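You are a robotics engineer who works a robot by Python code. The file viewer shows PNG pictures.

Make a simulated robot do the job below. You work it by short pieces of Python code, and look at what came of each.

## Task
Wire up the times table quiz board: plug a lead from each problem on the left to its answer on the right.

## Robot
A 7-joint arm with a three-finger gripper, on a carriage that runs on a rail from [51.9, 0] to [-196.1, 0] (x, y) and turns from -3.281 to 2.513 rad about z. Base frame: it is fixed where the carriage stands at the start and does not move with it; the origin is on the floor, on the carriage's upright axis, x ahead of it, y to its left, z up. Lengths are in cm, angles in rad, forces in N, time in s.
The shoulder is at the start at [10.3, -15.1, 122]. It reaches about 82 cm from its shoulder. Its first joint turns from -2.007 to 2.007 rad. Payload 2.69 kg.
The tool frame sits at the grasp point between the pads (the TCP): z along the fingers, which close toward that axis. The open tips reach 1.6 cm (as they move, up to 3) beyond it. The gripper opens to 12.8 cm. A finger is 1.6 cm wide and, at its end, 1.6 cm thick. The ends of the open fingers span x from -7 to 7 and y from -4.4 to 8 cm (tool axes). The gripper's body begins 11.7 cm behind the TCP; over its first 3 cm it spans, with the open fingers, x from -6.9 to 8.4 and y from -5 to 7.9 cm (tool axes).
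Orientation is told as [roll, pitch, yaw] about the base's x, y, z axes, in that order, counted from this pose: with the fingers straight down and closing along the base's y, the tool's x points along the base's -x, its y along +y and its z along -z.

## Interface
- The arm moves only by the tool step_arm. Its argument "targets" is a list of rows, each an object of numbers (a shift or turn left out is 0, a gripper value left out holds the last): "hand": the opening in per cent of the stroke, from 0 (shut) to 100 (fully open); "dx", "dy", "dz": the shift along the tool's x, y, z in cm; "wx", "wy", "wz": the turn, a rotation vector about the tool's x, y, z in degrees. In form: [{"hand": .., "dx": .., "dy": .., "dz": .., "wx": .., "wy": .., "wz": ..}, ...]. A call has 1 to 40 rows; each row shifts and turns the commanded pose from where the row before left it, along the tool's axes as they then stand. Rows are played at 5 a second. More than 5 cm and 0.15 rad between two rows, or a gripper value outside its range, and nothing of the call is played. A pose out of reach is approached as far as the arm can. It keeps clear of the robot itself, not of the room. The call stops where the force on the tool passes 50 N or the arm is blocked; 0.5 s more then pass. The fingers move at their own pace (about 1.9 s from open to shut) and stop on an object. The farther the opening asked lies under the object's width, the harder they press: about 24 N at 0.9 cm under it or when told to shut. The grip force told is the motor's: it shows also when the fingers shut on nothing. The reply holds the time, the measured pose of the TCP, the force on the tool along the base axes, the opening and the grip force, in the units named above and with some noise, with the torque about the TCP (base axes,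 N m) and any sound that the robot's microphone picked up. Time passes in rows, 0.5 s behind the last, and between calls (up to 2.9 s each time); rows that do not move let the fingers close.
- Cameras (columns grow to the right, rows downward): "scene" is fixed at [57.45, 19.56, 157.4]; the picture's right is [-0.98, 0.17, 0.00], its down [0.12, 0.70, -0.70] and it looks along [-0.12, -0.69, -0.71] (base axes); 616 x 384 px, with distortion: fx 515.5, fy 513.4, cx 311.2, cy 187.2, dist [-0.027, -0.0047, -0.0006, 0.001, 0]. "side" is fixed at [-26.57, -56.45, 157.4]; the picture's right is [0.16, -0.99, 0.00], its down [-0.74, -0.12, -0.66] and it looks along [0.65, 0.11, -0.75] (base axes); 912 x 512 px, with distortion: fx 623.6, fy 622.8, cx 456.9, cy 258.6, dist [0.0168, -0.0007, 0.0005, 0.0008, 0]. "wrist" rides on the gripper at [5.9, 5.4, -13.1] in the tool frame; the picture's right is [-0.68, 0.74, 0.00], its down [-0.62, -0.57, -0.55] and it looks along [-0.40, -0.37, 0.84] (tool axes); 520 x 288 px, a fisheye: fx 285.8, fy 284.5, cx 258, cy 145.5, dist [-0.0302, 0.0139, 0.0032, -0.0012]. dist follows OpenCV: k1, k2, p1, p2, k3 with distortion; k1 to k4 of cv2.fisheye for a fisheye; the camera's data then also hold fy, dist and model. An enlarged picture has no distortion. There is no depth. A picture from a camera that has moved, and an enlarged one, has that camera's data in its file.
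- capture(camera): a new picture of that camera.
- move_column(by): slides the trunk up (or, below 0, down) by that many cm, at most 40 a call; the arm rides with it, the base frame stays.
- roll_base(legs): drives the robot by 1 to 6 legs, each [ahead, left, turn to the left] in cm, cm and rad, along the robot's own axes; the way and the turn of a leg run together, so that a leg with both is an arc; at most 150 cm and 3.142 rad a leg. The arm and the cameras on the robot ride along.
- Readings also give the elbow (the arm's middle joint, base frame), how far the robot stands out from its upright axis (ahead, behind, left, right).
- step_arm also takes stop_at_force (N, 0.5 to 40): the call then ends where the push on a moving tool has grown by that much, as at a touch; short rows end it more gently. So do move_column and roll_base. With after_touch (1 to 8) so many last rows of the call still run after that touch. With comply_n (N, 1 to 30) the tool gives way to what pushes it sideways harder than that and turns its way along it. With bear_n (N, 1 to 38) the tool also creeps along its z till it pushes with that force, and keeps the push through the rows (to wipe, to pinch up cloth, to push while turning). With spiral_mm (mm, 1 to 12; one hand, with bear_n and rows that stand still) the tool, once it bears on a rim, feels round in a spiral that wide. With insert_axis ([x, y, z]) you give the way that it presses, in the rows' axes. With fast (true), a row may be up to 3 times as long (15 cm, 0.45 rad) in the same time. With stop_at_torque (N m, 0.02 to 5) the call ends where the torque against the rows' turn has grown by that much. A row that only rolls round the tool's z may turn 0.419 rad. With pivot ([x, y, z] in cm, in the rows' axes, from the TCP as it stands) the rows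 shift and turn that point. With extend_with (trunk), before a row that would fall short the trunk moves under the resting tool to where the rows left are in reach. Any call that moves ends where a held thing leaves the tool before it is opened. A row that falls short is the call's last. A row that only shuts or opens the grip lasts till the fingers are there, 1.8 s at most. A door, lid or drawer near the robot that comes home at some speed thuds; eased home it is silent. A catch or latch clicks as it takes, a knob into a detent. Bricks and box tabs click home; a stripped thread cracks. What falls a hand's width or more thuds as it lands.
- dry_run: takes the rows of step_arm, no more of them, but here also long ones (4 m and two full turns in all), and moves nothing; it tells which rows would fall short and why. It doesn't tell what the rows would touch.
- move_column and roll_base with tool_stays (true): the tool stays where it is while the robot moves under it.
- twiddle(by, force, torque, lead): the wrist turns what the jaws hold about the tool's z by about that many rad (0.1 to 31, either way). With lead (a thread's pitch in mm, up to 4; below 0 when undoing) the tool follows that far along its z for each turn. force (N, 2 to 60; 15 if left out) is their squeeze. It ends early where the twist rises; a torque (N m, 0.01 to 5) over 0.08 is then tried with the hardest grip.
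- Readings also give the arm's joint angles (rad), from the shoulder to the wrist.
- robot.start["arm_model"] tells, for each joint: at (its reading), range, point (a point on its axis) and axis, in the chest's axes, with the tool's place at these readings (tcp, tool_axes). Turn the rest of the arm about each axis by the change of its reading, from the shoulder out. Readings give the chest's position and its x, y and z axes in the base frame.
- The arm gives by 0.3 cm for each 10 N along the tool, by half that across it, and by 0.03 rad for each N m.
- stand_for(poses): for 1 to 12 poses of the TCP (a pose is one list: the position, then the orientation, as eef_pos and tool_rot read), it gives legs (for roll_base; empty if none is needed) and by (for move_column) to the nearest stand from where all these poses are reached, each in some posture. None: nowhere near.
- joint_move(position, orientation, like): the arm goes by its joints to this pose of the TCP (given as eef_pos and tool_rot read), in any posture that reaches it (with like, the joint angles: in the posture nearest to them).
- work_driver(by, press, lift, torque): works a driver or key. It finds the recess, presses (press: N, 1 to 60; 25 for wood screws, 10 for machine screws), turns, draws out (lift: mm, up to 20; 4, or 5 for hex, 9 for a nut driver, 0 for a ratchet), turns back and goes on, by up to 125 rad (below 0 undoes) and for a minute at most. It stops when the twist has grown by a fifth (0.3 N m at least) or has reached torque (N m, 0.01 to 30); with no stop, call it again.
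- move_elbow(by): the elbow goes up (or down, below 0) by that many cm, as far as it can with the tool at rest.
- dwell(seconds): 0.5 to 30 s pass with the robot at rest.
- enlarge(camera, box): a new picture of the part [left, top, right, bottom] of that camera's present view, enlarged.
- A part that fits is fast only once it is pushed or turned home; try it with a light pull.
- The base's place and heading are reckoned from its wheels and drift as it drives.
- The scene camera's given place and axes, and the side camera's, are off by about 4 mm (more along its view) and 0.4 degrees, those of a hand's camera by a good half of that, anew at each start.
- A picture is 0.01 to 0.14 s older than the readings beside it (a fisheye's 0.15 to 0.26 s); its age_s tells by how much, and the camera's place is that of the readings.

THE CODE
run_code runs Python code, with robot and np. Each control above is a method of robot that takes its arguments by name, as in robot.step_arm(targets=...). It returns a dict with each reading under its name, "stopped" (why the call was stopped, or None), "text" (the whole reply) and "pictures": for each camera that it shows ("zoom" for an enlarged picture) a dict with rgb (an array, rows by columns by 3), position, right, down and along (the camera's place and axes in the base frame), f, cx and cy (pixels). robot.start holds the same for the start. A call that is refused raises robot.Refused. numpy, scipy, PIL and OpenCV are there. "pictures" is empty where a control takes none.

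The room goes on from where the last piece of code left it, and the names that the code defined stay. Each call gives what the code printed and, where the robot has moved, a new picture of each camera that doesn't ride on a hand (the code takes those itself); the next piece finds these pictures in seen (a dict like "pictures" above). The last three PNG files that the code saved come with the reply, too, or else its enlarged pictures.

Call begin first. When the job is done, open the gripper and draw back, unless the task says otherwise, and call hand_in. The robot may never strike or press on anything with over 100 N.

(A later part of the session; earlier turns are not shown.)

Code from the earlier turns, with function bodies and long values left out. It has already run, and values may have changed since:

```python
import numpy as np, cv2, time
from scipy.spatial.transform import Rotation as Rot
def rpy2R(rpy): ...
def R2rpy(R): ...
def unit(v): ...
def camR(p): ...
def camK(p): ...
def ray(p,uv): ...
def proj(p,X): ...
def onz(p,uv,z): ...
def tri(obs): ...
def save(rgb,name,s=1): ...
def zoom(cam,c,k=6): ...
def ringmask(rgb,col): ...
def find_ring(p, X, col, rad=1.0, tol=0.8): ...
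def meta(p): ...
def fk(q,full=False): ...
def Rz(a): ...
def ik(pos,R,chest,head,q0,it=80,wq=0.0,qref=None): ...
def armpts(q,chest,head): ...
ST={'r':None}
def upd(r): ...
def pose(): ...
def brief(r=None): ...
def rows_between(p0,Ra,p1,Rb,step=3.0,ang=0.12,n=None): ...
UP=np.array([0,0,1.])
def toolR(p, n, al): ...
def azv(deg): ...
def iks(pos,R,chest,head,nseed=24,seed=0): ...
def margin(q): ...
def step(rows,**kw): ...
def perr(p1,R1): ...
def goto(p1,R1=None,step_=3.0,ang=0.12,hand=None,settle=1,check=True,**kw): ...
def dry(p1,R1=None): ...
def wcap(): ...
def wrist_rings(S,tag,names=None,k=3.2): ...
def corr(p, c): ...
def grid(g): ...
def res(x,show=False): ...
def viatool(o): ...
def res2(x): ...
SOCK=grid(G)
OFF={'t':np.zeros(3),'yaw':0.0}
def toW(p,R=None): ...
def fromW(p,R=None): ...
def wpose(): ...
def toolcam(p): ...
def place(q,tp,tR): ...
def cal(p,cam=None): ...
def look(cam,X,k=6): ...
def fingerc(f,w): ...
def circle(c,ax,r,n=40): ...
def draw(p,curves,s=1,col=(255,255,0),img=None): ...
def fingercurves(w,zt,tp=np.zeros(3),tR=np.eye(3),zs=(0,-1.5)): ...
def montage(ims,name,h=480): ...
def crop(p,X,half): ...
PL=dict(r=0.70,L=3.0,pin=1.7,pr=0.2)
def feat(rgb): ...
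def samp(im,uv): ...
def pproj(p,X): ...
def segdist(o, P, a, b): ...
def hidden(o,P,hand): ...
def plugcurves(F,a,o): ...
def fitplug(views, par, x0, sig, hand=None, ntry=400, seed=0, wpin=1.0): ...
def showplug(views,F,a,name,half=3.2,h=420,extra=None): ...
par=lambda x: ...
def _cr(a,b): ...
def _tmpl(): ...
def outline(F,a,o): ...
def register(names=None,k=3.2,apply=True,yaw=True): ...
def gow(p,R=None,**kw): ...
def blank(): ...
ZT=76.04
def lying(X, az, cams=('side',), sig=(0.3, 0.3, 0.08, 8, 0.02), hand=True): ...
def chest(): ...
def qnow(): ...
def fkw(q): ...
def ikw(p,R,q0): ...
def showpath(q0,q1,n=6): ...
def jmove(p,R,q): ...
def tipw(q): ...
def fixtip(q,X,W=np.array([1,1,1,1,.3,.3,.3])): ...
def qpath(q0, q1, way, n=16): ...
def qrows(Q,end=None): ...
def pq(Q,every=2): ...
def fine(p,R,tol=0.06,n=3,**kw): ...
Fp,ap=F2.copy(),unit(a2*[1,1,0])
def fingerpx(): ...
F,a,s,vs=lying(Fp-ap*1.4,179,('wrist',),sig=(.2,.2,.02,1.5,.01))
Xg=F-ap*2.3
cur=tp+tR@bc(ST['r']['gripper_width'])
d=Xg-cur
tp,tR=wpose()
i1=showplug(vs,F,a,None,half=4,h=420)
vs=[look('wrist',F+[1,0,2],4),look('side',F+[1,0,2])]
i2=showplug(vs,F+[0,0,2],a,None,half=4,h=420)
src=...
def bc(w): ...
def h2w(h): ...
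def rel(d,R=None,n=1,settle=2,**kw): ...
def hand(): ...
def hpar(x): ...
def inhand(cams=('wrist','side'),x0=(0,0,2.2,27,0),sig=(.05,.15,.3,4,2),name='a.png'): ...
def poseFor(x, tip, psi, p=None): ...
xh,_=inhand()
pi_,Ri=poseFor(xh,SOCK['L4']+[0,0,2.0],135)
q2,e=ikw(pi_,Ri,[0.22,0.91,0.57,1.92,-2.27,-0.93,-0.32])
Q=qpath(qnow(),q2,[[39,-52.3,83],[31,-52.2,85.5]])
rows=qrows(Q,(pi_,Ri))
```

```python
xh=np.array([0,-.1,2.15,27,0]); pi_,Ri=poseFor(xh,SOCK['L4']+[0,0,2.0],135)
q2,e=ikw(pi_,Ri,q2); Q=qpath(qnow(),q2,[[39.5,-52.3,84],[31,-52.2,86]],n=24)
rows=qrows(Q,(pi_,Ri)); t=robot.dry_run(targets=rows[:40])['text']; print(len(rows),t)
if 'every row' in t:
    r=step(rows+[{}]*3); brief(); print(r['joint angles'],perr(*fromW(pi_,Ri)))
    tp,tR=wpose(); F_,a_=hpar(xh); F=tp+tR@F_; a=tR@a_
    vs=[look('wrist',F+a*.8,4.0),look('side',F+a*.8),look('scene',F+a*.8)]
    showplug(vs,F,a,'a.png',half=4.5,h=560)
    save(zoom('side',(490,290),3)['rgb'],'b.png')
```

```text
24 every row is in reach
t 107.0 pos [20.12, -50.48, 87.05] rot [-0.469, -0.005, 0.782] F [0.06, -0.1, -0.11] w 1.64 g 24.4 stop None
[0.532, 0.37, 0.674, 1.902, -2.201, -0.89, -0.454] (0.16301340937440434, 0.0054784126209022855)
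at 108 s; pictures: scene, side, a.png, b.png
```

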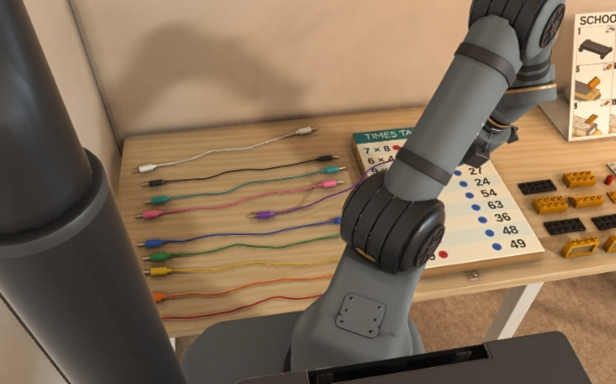

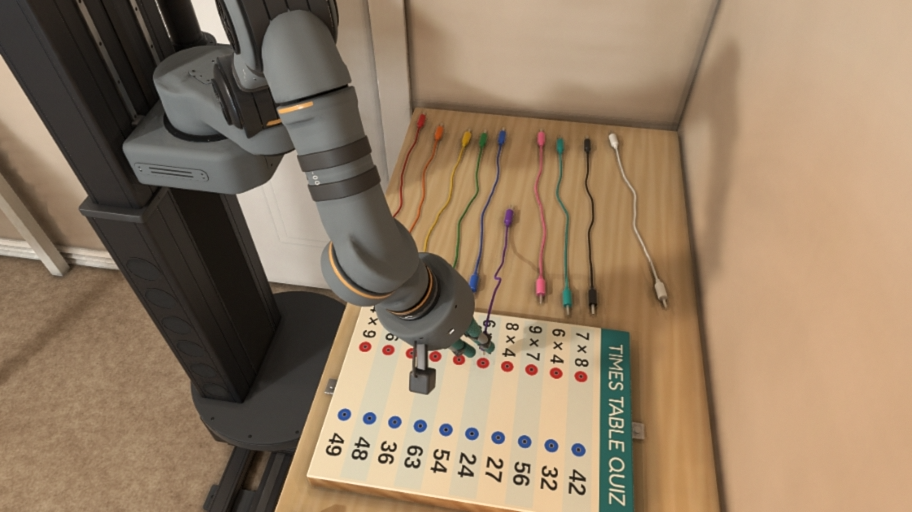

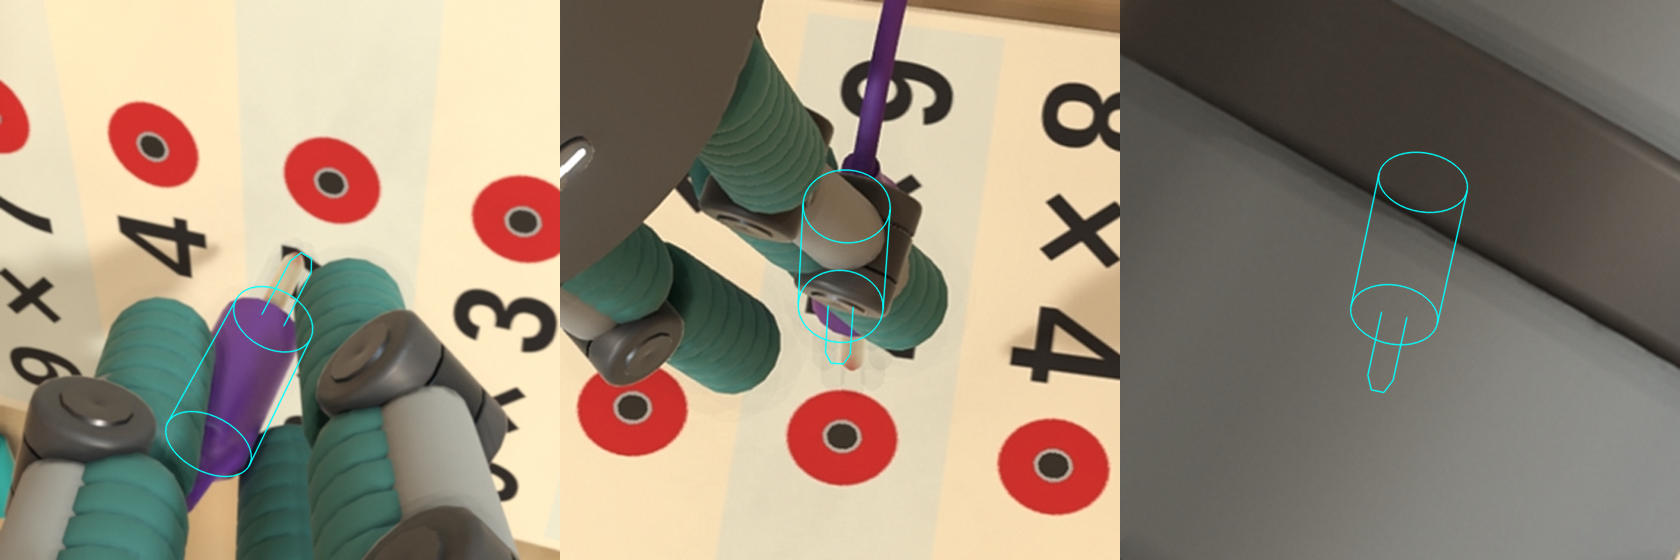

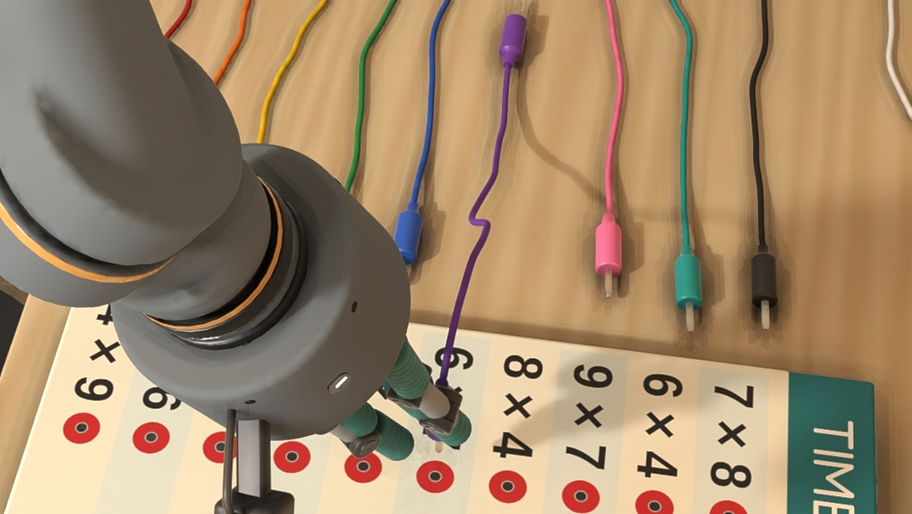

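```python
tip=F+a*1.7
zw=look('wrist',F+a*.5,6); zs_=look('side',tip,6)
print(zw['f'],zw['rgb'].shape)
cw=crop(zw,F+a*.3,190); cs=crop(zs_,tip,95)
i1=cv2.resize(np.ascontiguousarray(cw['rgb']),None,fx=2,fy=2,interpolation=cv2.INTER_CUBIC); i2=cv2.resize(np.ascontiguousarray(cs['rgb']),None,fx=4,fy=4,interpolation=cv2.INTER_CUBIC)
save(np.concatenate([i1,i2],1),'a.png')
```

```text
1614.2 (520, 520, 3)
at 110 s; pictures: a.png
```

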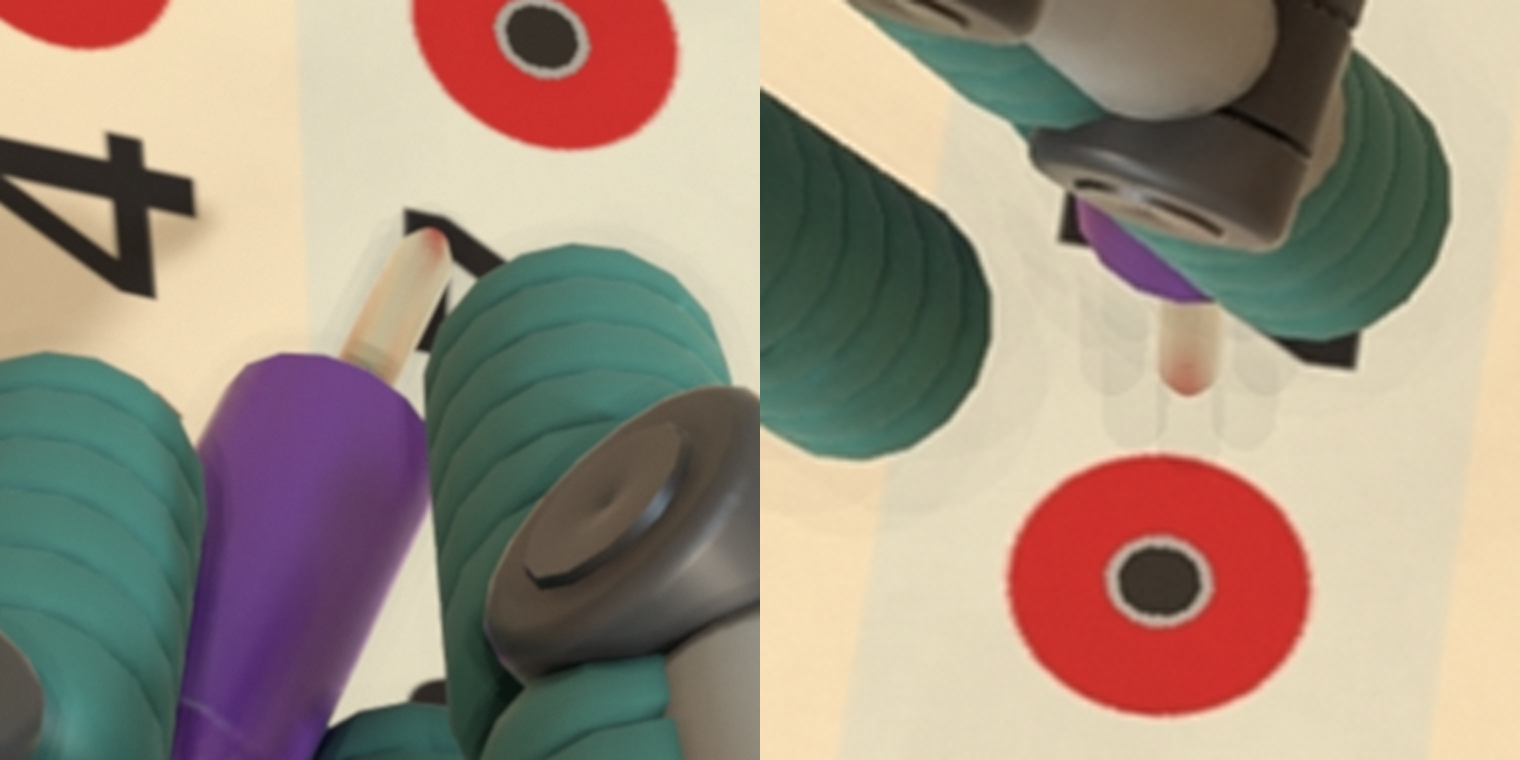

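```python
register(['L3','L4','L5'],k=4)
tp,tR=wpose()
cwt=toolcam(meta(cw)); cww=place(cwt,tp,tR)
uvw=(np.array([429,243])+.5)/2-.5; uvs=(np.array([428,381])+.5)/4-.5
d=ray(cwt,uvw); o=cwt['position']
for xx in (-.1,0,.1):
    T=o+d*(xx-o[0])/d[0]; v=T-bc(1.64); W=tp+tR@T
    print(xx,'tool',T,'len',np.linalg.norm(v[1:]),'alpha',np.degrees(np.arctan2(v[1],v[2])),'rel socket',W-SOCK['L4'],'side px',(proj(cs,W)+.5)*4-.5)
X_,rs=tri([(cww,uvw),(cs,uvs)]); print(X_-SOCK['L4'],rs)
print((proj(cs,SOCK['L4'])+.5)*4-.5+[760,0],(proj(cww,SOCK['L4'])+.5)*2-.5)
blank()
```

```text
register 5 rings; shift [-0.061 -0.067  0.012] yaw -0.0003 rms 0.004
-0.1 tool [-0.1    0.55   6.519] len 4.290285516509931 alpha 18.479661804763314 rel socket [ 0.487 -0.222  1.674] side px [454.688 370.333]
0 tool [0.    0.63  6.183] len 4.001640025143057 alpha 21.098123634576066 rel socket [ 0.257 -0.135  1.937] side px [436.33  376.946]
0.1 tool [0.1   0.711 5.848] len 3.722637440461502 alpha 24.116207994736655 rel socket [ 0.028 -0.048  2.199] side px [417.832 383.61 ]
[ 0.147 -0.096  2.059] [0.0028939375352684056, 0.0028939375352739663]
[1158.634  584.505] [543.222  33.097]
at 112 s; pictures: blank.png
```

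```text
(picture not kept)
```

```python
src=r'''
def turn_about(X,rv,d=(0,0,0),n=1,settle=2,**kw):
    # turn the tool by the world rotation vector rv (rad) about the world point X, and shift by d
    tp,tR=wpose(); Q=Rot.from_rotvec(rv).as_matrix(); p1=np.array(X)+Q@(tp-np.array(X))+np.array(d,float)
    return step(rows_between(tp,tR,p1,Q@tR,n=n)+[{}]*settle,**kw)
def closeup(X,name='a.png',cams=('wrist','side'),half=1.9,h=600,marks=None):
    out=[];ims=[]
    for c in cams:
        z=look(c,X,6); q=crop(z,X,half*z['f']/np.linalg.norm(X-z['position'])); s=h/q['rgb'].shape[0]
        im=cv2.resize(np.ascontiguousarray(q['rgb']),(h,h),interpolation=cv2.INTER_CUBIC)
        q2=dict(q); q2['rgb']=im; q2['f']=q['f']*s; q2['cx']=(q['cx']+.5)*s-.5; q2['cy']=(q['cy']+.5)*s-.5
        out.append(q2); ims.append(draw(q2,marks,1,(0,255,255),im.copy()) if marks else im)
    if name: save(np.concatenate(ims,1),name)
    return out
'''
open('lib12.py','w').write(src); exec(src)
tipT=tR.T@(X_-tp)
turn_about(X_,tR[:,0]*np.radians(-3),d=[-.147,.096,-1.75],n=5); brief()
register(['L3','L4','L5'],k=4); tp,tR=wpose(); tip=tp+tR@tipT; print(tip-SOCK['L4'], np.degrees(np.arccos(-tR[2,2])))
cu=closeup(SOCK['L4']+[0,0,.8],marks=[tip,SOCK['L4']])
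```

```text
t 115.1 pos [20.2, -50.7, 85.36] rot [-0.417, -0.004, 0.783] F [-0.39, -0.2, -0.51] w 1.64 g 24.1 stop None
register 3 rings; shift [0.001 0.137 0.021] yaw -0.0027 rms 0.005
[0.012 0.026 0.287] 23.89337477013802
at 115 s; pictures: scene, side, a.png
```

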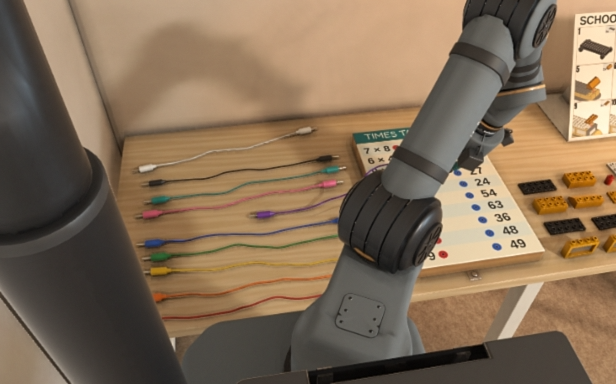

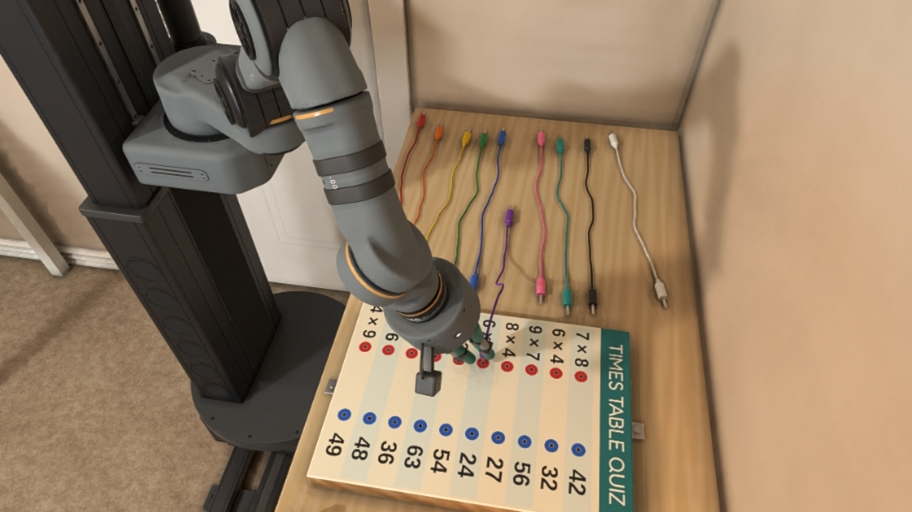

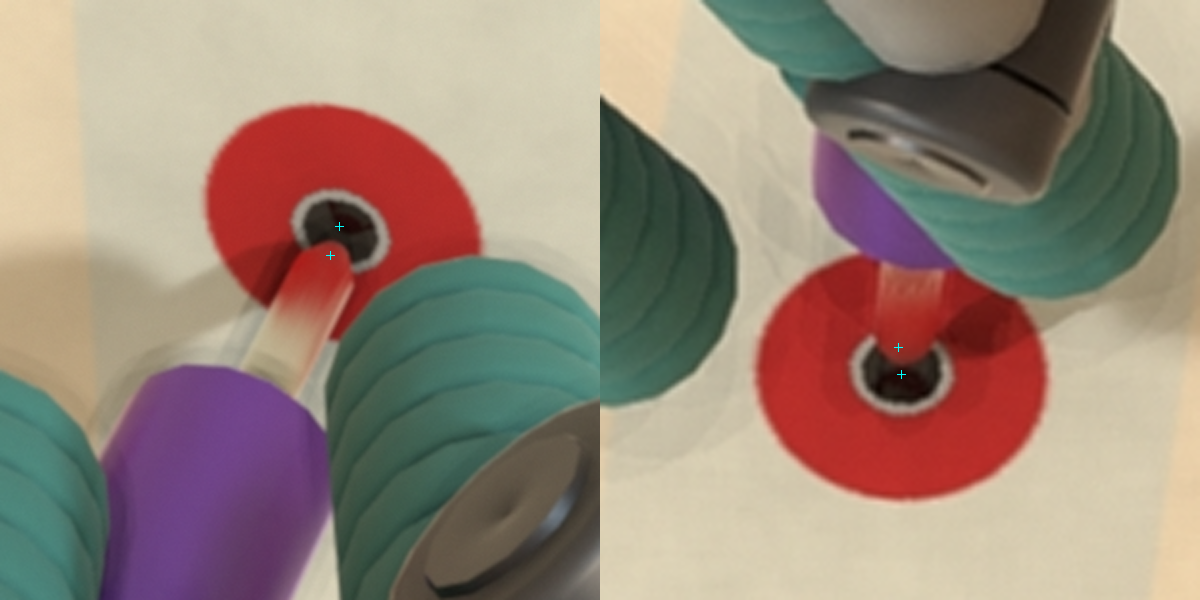

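```python
z0=tip[2]-SOCK['L4'][2]
for i in range(6):
    r=rel([0,0,-.2],n=3,settle=3,stop_at_force=4); tp,tR=wpose()
    print(i,'depth %.2f'%(SOCK['L4'][2]-(tp+tR@tipT)[2]),r.get('mean force',r['wrist_force']),r['moment'],r['gripper_width'],r['stopped'] and 'STOP')
    if r['stopped']: break
brief(); tip=tp+tR@tipT
cu=closeup(SOCK['L4']+[0,0,.8],marks=[tip,SOCK['L4']])
```

```text
0 depth -0.10 [0.0, 0.55, 0.0] [0.02, 0.02, -0.03] 1.64 None
1 depth 0.14 [-0.36, 0.08, -0.1] [0.03, -0.01, -0.01] 1.64 None
2 depth 0.34 [-0.48, -0.43, 0.28] [0.01, 0.02, -0.05] 1.64 None
3 depth 0.41 [-0.17, -0.27, 1.73] [-0.1, 0.01, -0.02] 1.64 None
4 depth 0.58 [-0.14, -1.99, 4.21] [-0.14, -0.05, -0.02] 1.64 None
5 depth 0.78 [-0.2, -1.11, 3.02] [-0.05, -0.02, 0.01] 1.64 None
t 125.6 pos [20.1, -50.63, 84.29] rot [-0.42, -0.002, 0.784] F [-0.2, -1.11, 3.02] w 1.64 g 23.3 stop None
at 126 s; pictures: scene, side, a.png
```

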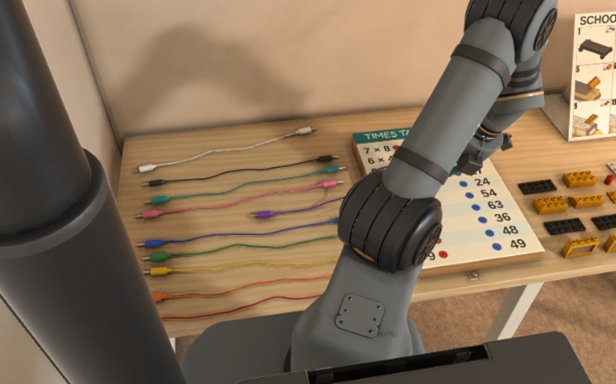

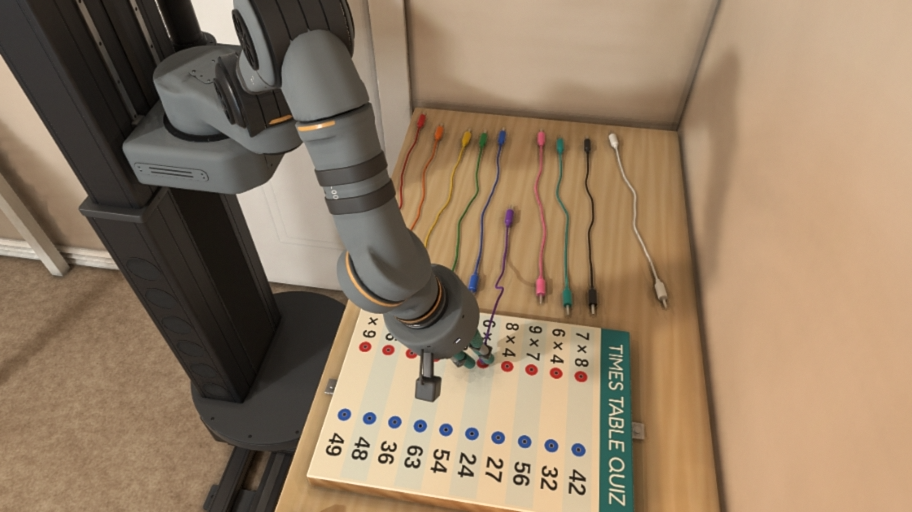

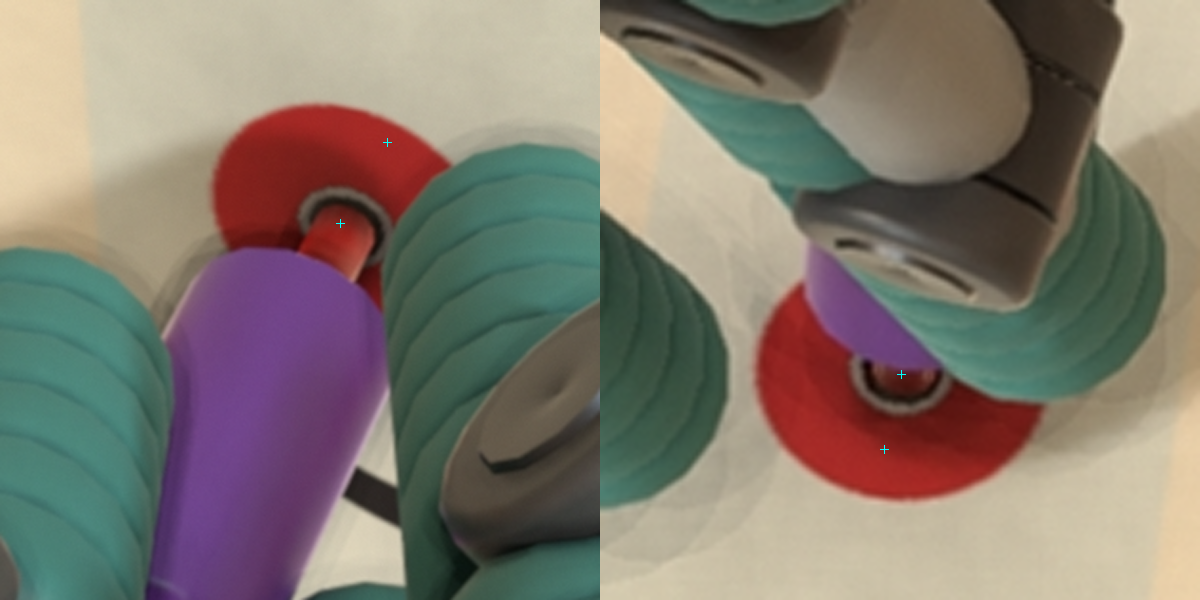

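```python
for i in range(8):
    r=rel([0,0,-.2],n=3,settle=3,stop_at_force=8); tp,tR=wpose(); f=r.get('mean force',r['wrist_force'])
    print(i,'depth %.2f'%(SOCK['L4'][2]-(tp+tR@tipT)[2]),f,r['moment'],r['gripper_width'],r['stopped'] and 'STOP', [l for l in r['text'].split('\n') if 'sound' in l or 'click' in l])
    if r['stopped'] or f[2]>9: break
brief(); tip=tp+tR@tipT
cu=closeup(SOCK['L4']+[0,0,.8],half=2.6)
```

```text
0 depth 1.06 [0.43, -0.36, 2.64] [-0.07, -0.06, 0.03] 1.64 None []
1 depth 1.10 [-0.87, -0.4, 7.05] [-0.13, -0.06, -0.02] 1.64 None []
2 depth 1.20 [-0.46, 0.18, 8.1] [-0.13, -0.13, -0.01] 1.64 None []
3 depth 1.24 [-0.89, 0.3, 9.38] [-0.19, -0.15, 0.0] 1.64 None []
t 133.2 pos [19.96, -50.49, 83.82] rot [-0.425, 0.0, 0.781] F [-0.89, 0.3, 9.38] w 1.64 g 24.2 stop None
at 133 s; pictures: scene, side, a.png
```

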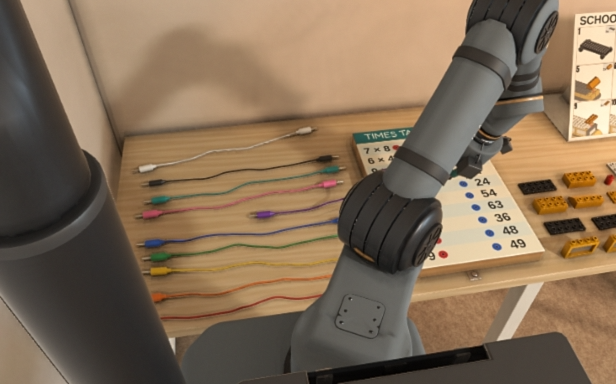

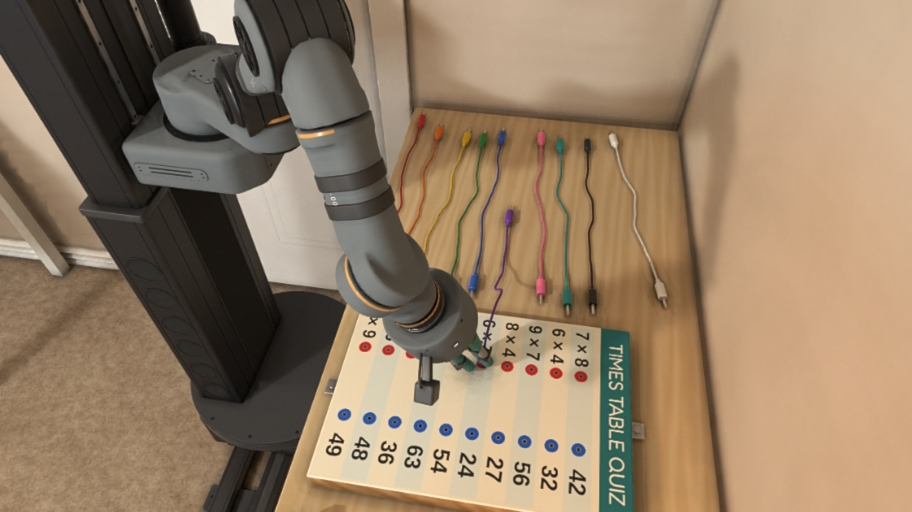

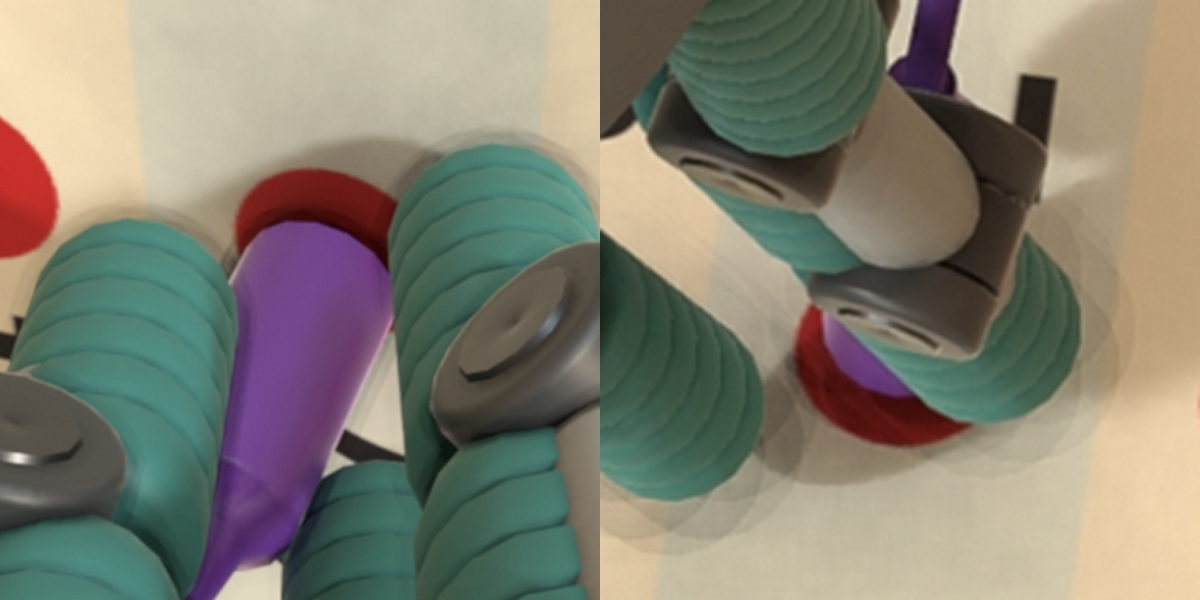

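```python
register(['L3','L5'],k=4,yaw=False)
def gapview(S,gaps=(0,.3),cams=('wrist','side'),half=2.0,h=420):
    cu=closeup(S+[0,0,.6],name=None,cams=cams,half=half,h=h); ims=[]
    for q in cu:
        im=q['rgb'].copy()
        for g,c in zip(gaps,[(0,255,255),(255,255,0),(0,255,0)]): im=draw(q,[circle(S+[0,0,g],UP,PL['r'])],1,c,im)
        ims.append(im)
    return ims
ims=gapview(SOCK['L4'])
for i in range(4):
    r=rel([0,0,-.15],n=3,settle=3,stop_at_force=8); tp,tR=wpose(); f=r.get('mean force',r['wrist_force'])
    print(i,'depth %.2f'%(SOCK['L4'][2]-(tp+tR@tipT)[2]),f,r['moment'],r['gripper_width'],r['stopped'] and 'STOP', [l for l in r['text'].split('\n') if 'sound' in l or 'click' in l])
    if r['stopped'] or f[2]>13: break
brief(); register(['L3','L5'],k=4,yaw=False)
montage(ims+gapview(SOCK['L4']),'a.png',420)
```

```text
register 3 rings; shift [ 0.074 -0.099 -0.221] yaw -0.0000 rms 0.005
0 depth 1.66 [0.38, -0.33, 7.81] [-0.13, -0.15, 0.04] 1.64 None []
1 depth 1.97 [-0.55, 0.13, 7.79] [-0.14, -0.11, 0.0] 1.64 None []
2 depth 2.00 [-0.68, -0.42, 11.96] [-0.22, -0.18, -0.06] 1.64 None []
3 depth 2.00 [-0.23, -0.22, 14.6] [-0.27, -0.23, -0.05] 1.64 None []
t 141.0 pos [19.96, -50.55, 83.27] rot [-0.428, 0.002, 0.781] F [-0.23, -0.22, 14.6] w 1.64 g 24.4 stop None
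register 3 rings; shift [-0.037  0.09   0.263] yaw 0.0000 rms 0.004
at 141 s; pictures: scene, side, a.png
```

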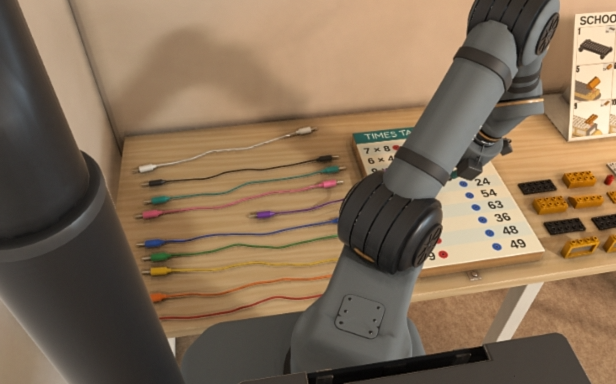

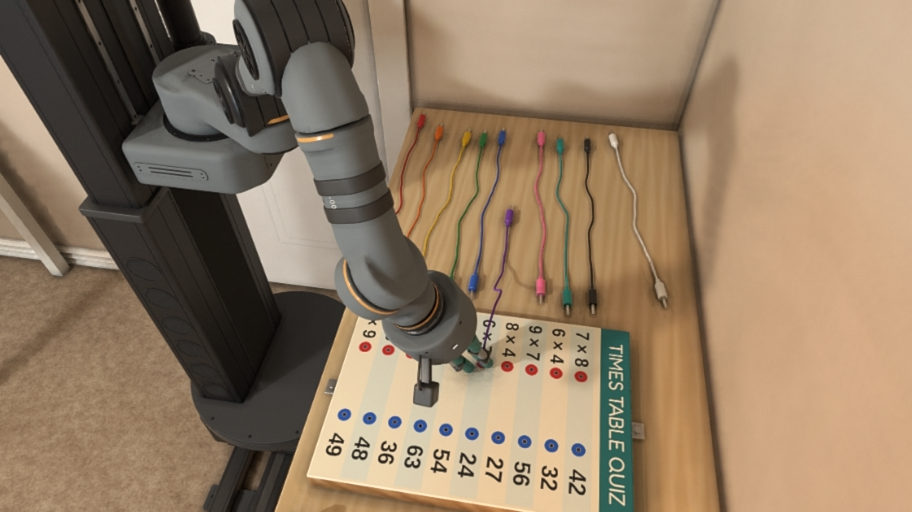

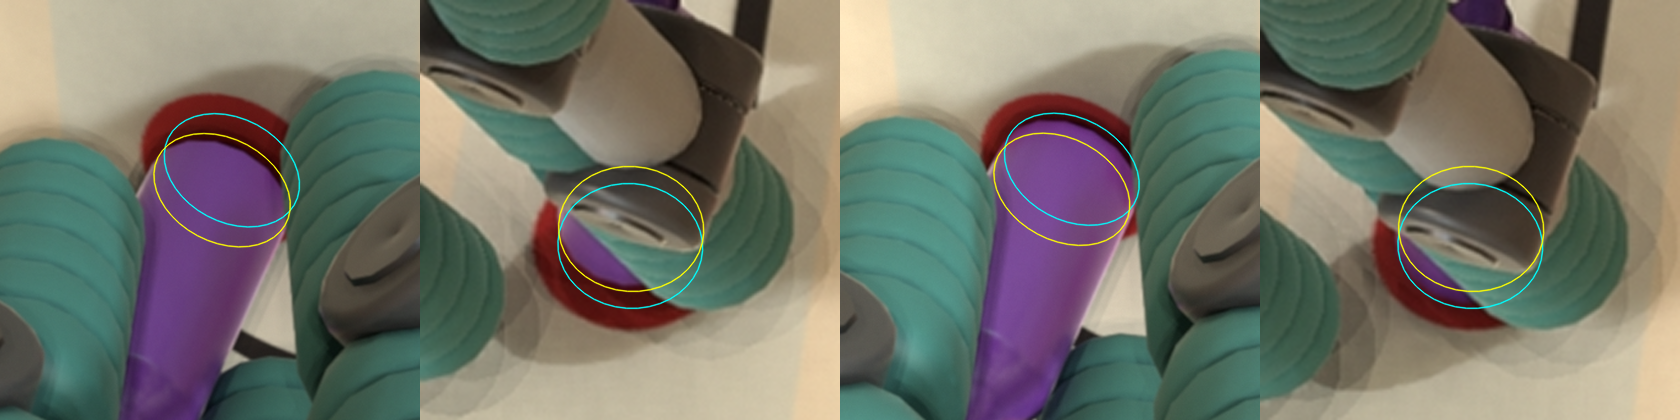

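```python
r=rel([0,0,.3],n=2,settle=3); brief()
step([{'hand':24},{},{}]); brief()
n135=azv(135)
rel(n135*2.2+[0,0,1.5],n=3,settle=0); rel(n135*3+[0,0,6],n=3); brief()
register(['L3','L5','L2'],k=4,yaw=False)
ims=gapview(SOCK['L4'],half=3.0,h=480); montage(ims,'a.png',480)
w=wcap(); save(w['rgb'],'w.png',1.6)
```

```text
t 144.3 pos [19.96, -50.56, 83.27] rot [-0.424, 0.004, 0.777] F [-1.84, -0.26, 9.32] w 1.64 g 23.9 stop None
t 145.7 pos [19.97, -50.47, 83.28] rot [-0.423, -0.002, 0.779] F [0.15, 0.41, 0.02] w 3.06 g 0.1 stop None
t 147.8 pos [16.4, -46.93, 90.55] rot [-0.42, -0.002, 0.78] F [0.45, 0.17, 0.76] w 3.06 g 0.0 stop None
register 3 rings; shift [-0.021  0.037  0.058] yaw 0.0000 rms 0.003
at 148 s; pictures: scene, side, a.png, w.png
```

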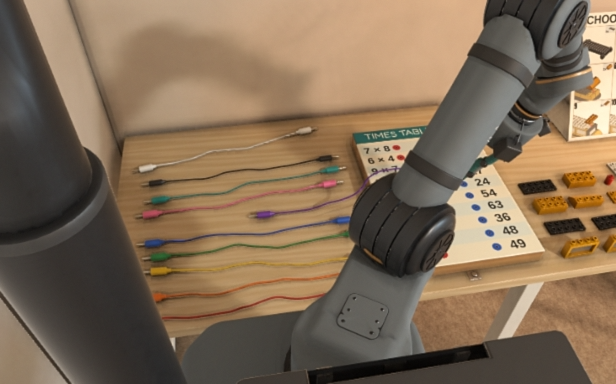

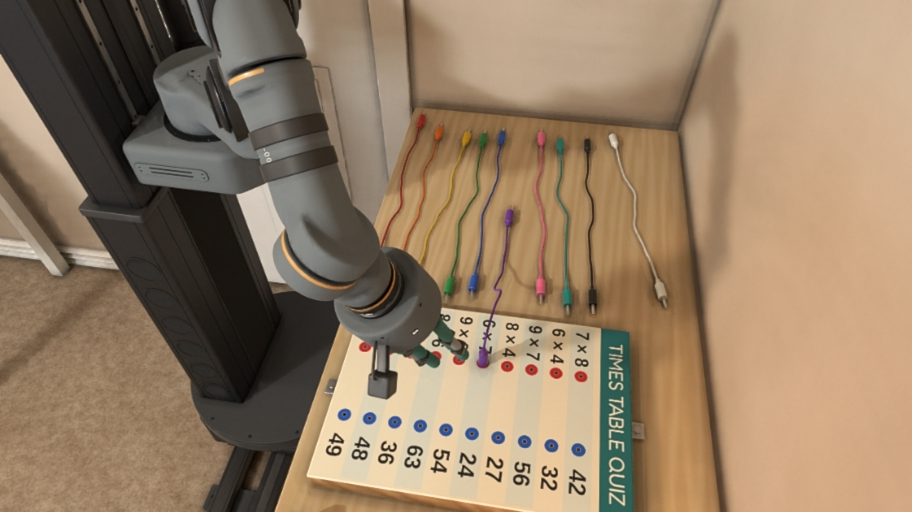

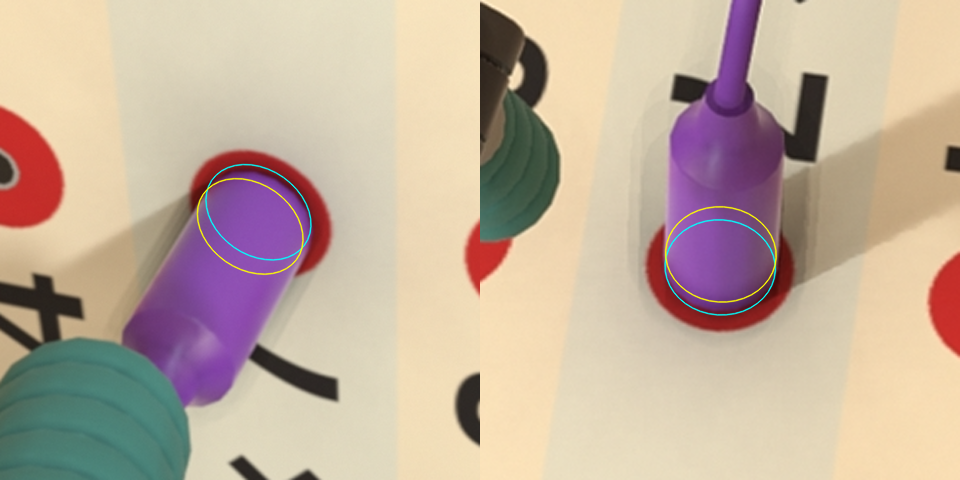

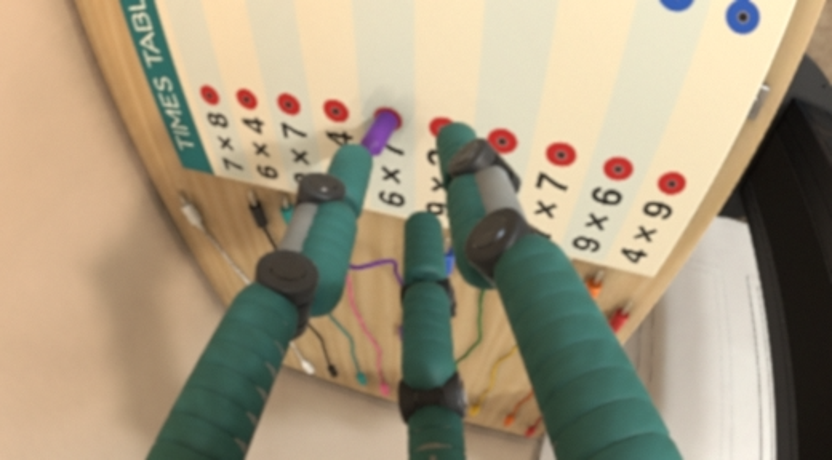

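```python
src=r'''
QPICK=np.array([-0.45,0.0,1.1,1.8,-1.45,1.43,-2.2]); QINS=np.array([0.4,0.55,0.68,1.85,-2.25,-0.92,-0.42])
def travel(p,R,qg,way,n=18,hand=None,show=False,run=True):
    q1,e=ikw(np.array(p,float),R,qg)
    if e>2e-3: raise RuntimeError('no ik %.3f %s'%(e,q1))
    Q=qpath(qnow(),q1,way,n); rows=qrows(Q,(np.array(p,float),R))
    if show: pq(Q)
    t=robot.dry_run(targets=rows[:40])['text']
    if len(rows)>40 or 'every row' not in t:
        print(len(rows),t); pq(Q); raise RuntimeError('path not in reach')
    if not run: return rows
    if hand is not None: rows[0]['hand']=float(hand)
    r=step(rows); 
    if not r['stopped']: r=step([{}]*2)
    e=perr(*fromW(np.array(p,float),R))
    if r['stopped'] or e[0]>.7 or e[1]>.04: brief(); raise RuntimeError('travel off %s'%(e,))
    return r
'''
open('lib13.py','w').write(src); exec(src)
OFF['yaw']=0.002; register(['L3','L5','L2'],k=4,yaw=False)
Rp=toolR([-1,0,0],UP,27)
travel([46,-48,97],Rp,QPICK,[[22,-45,96],[34,-46,97]],hand=21); brief(); print(qnow())
zc=zoom('scene',(330,195),3); zs_=zoom('side',(495,290),2.6)
save(zc['rgb'],'a.png',1.5); save(zs_['rgb'],'b.png'); zc=cal(zc); zs_=cal(zs_)
```

```text
register 3 rings; shift [-0.103 -0.032  0.005] yaw 0.0000 rms 0.001
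t 153.2 pos [46.09, -48.13, 96.91] rot [1.1, -0.002, 1.571] F [-0.1, 0.17, 0.13] w 2.63 g 0.1 stop None
[-0.939  0.614  0.703  1.99  -1.527  1.518 -2.461]
at 153 s; pictures: scene, side, a.png, b.png
```

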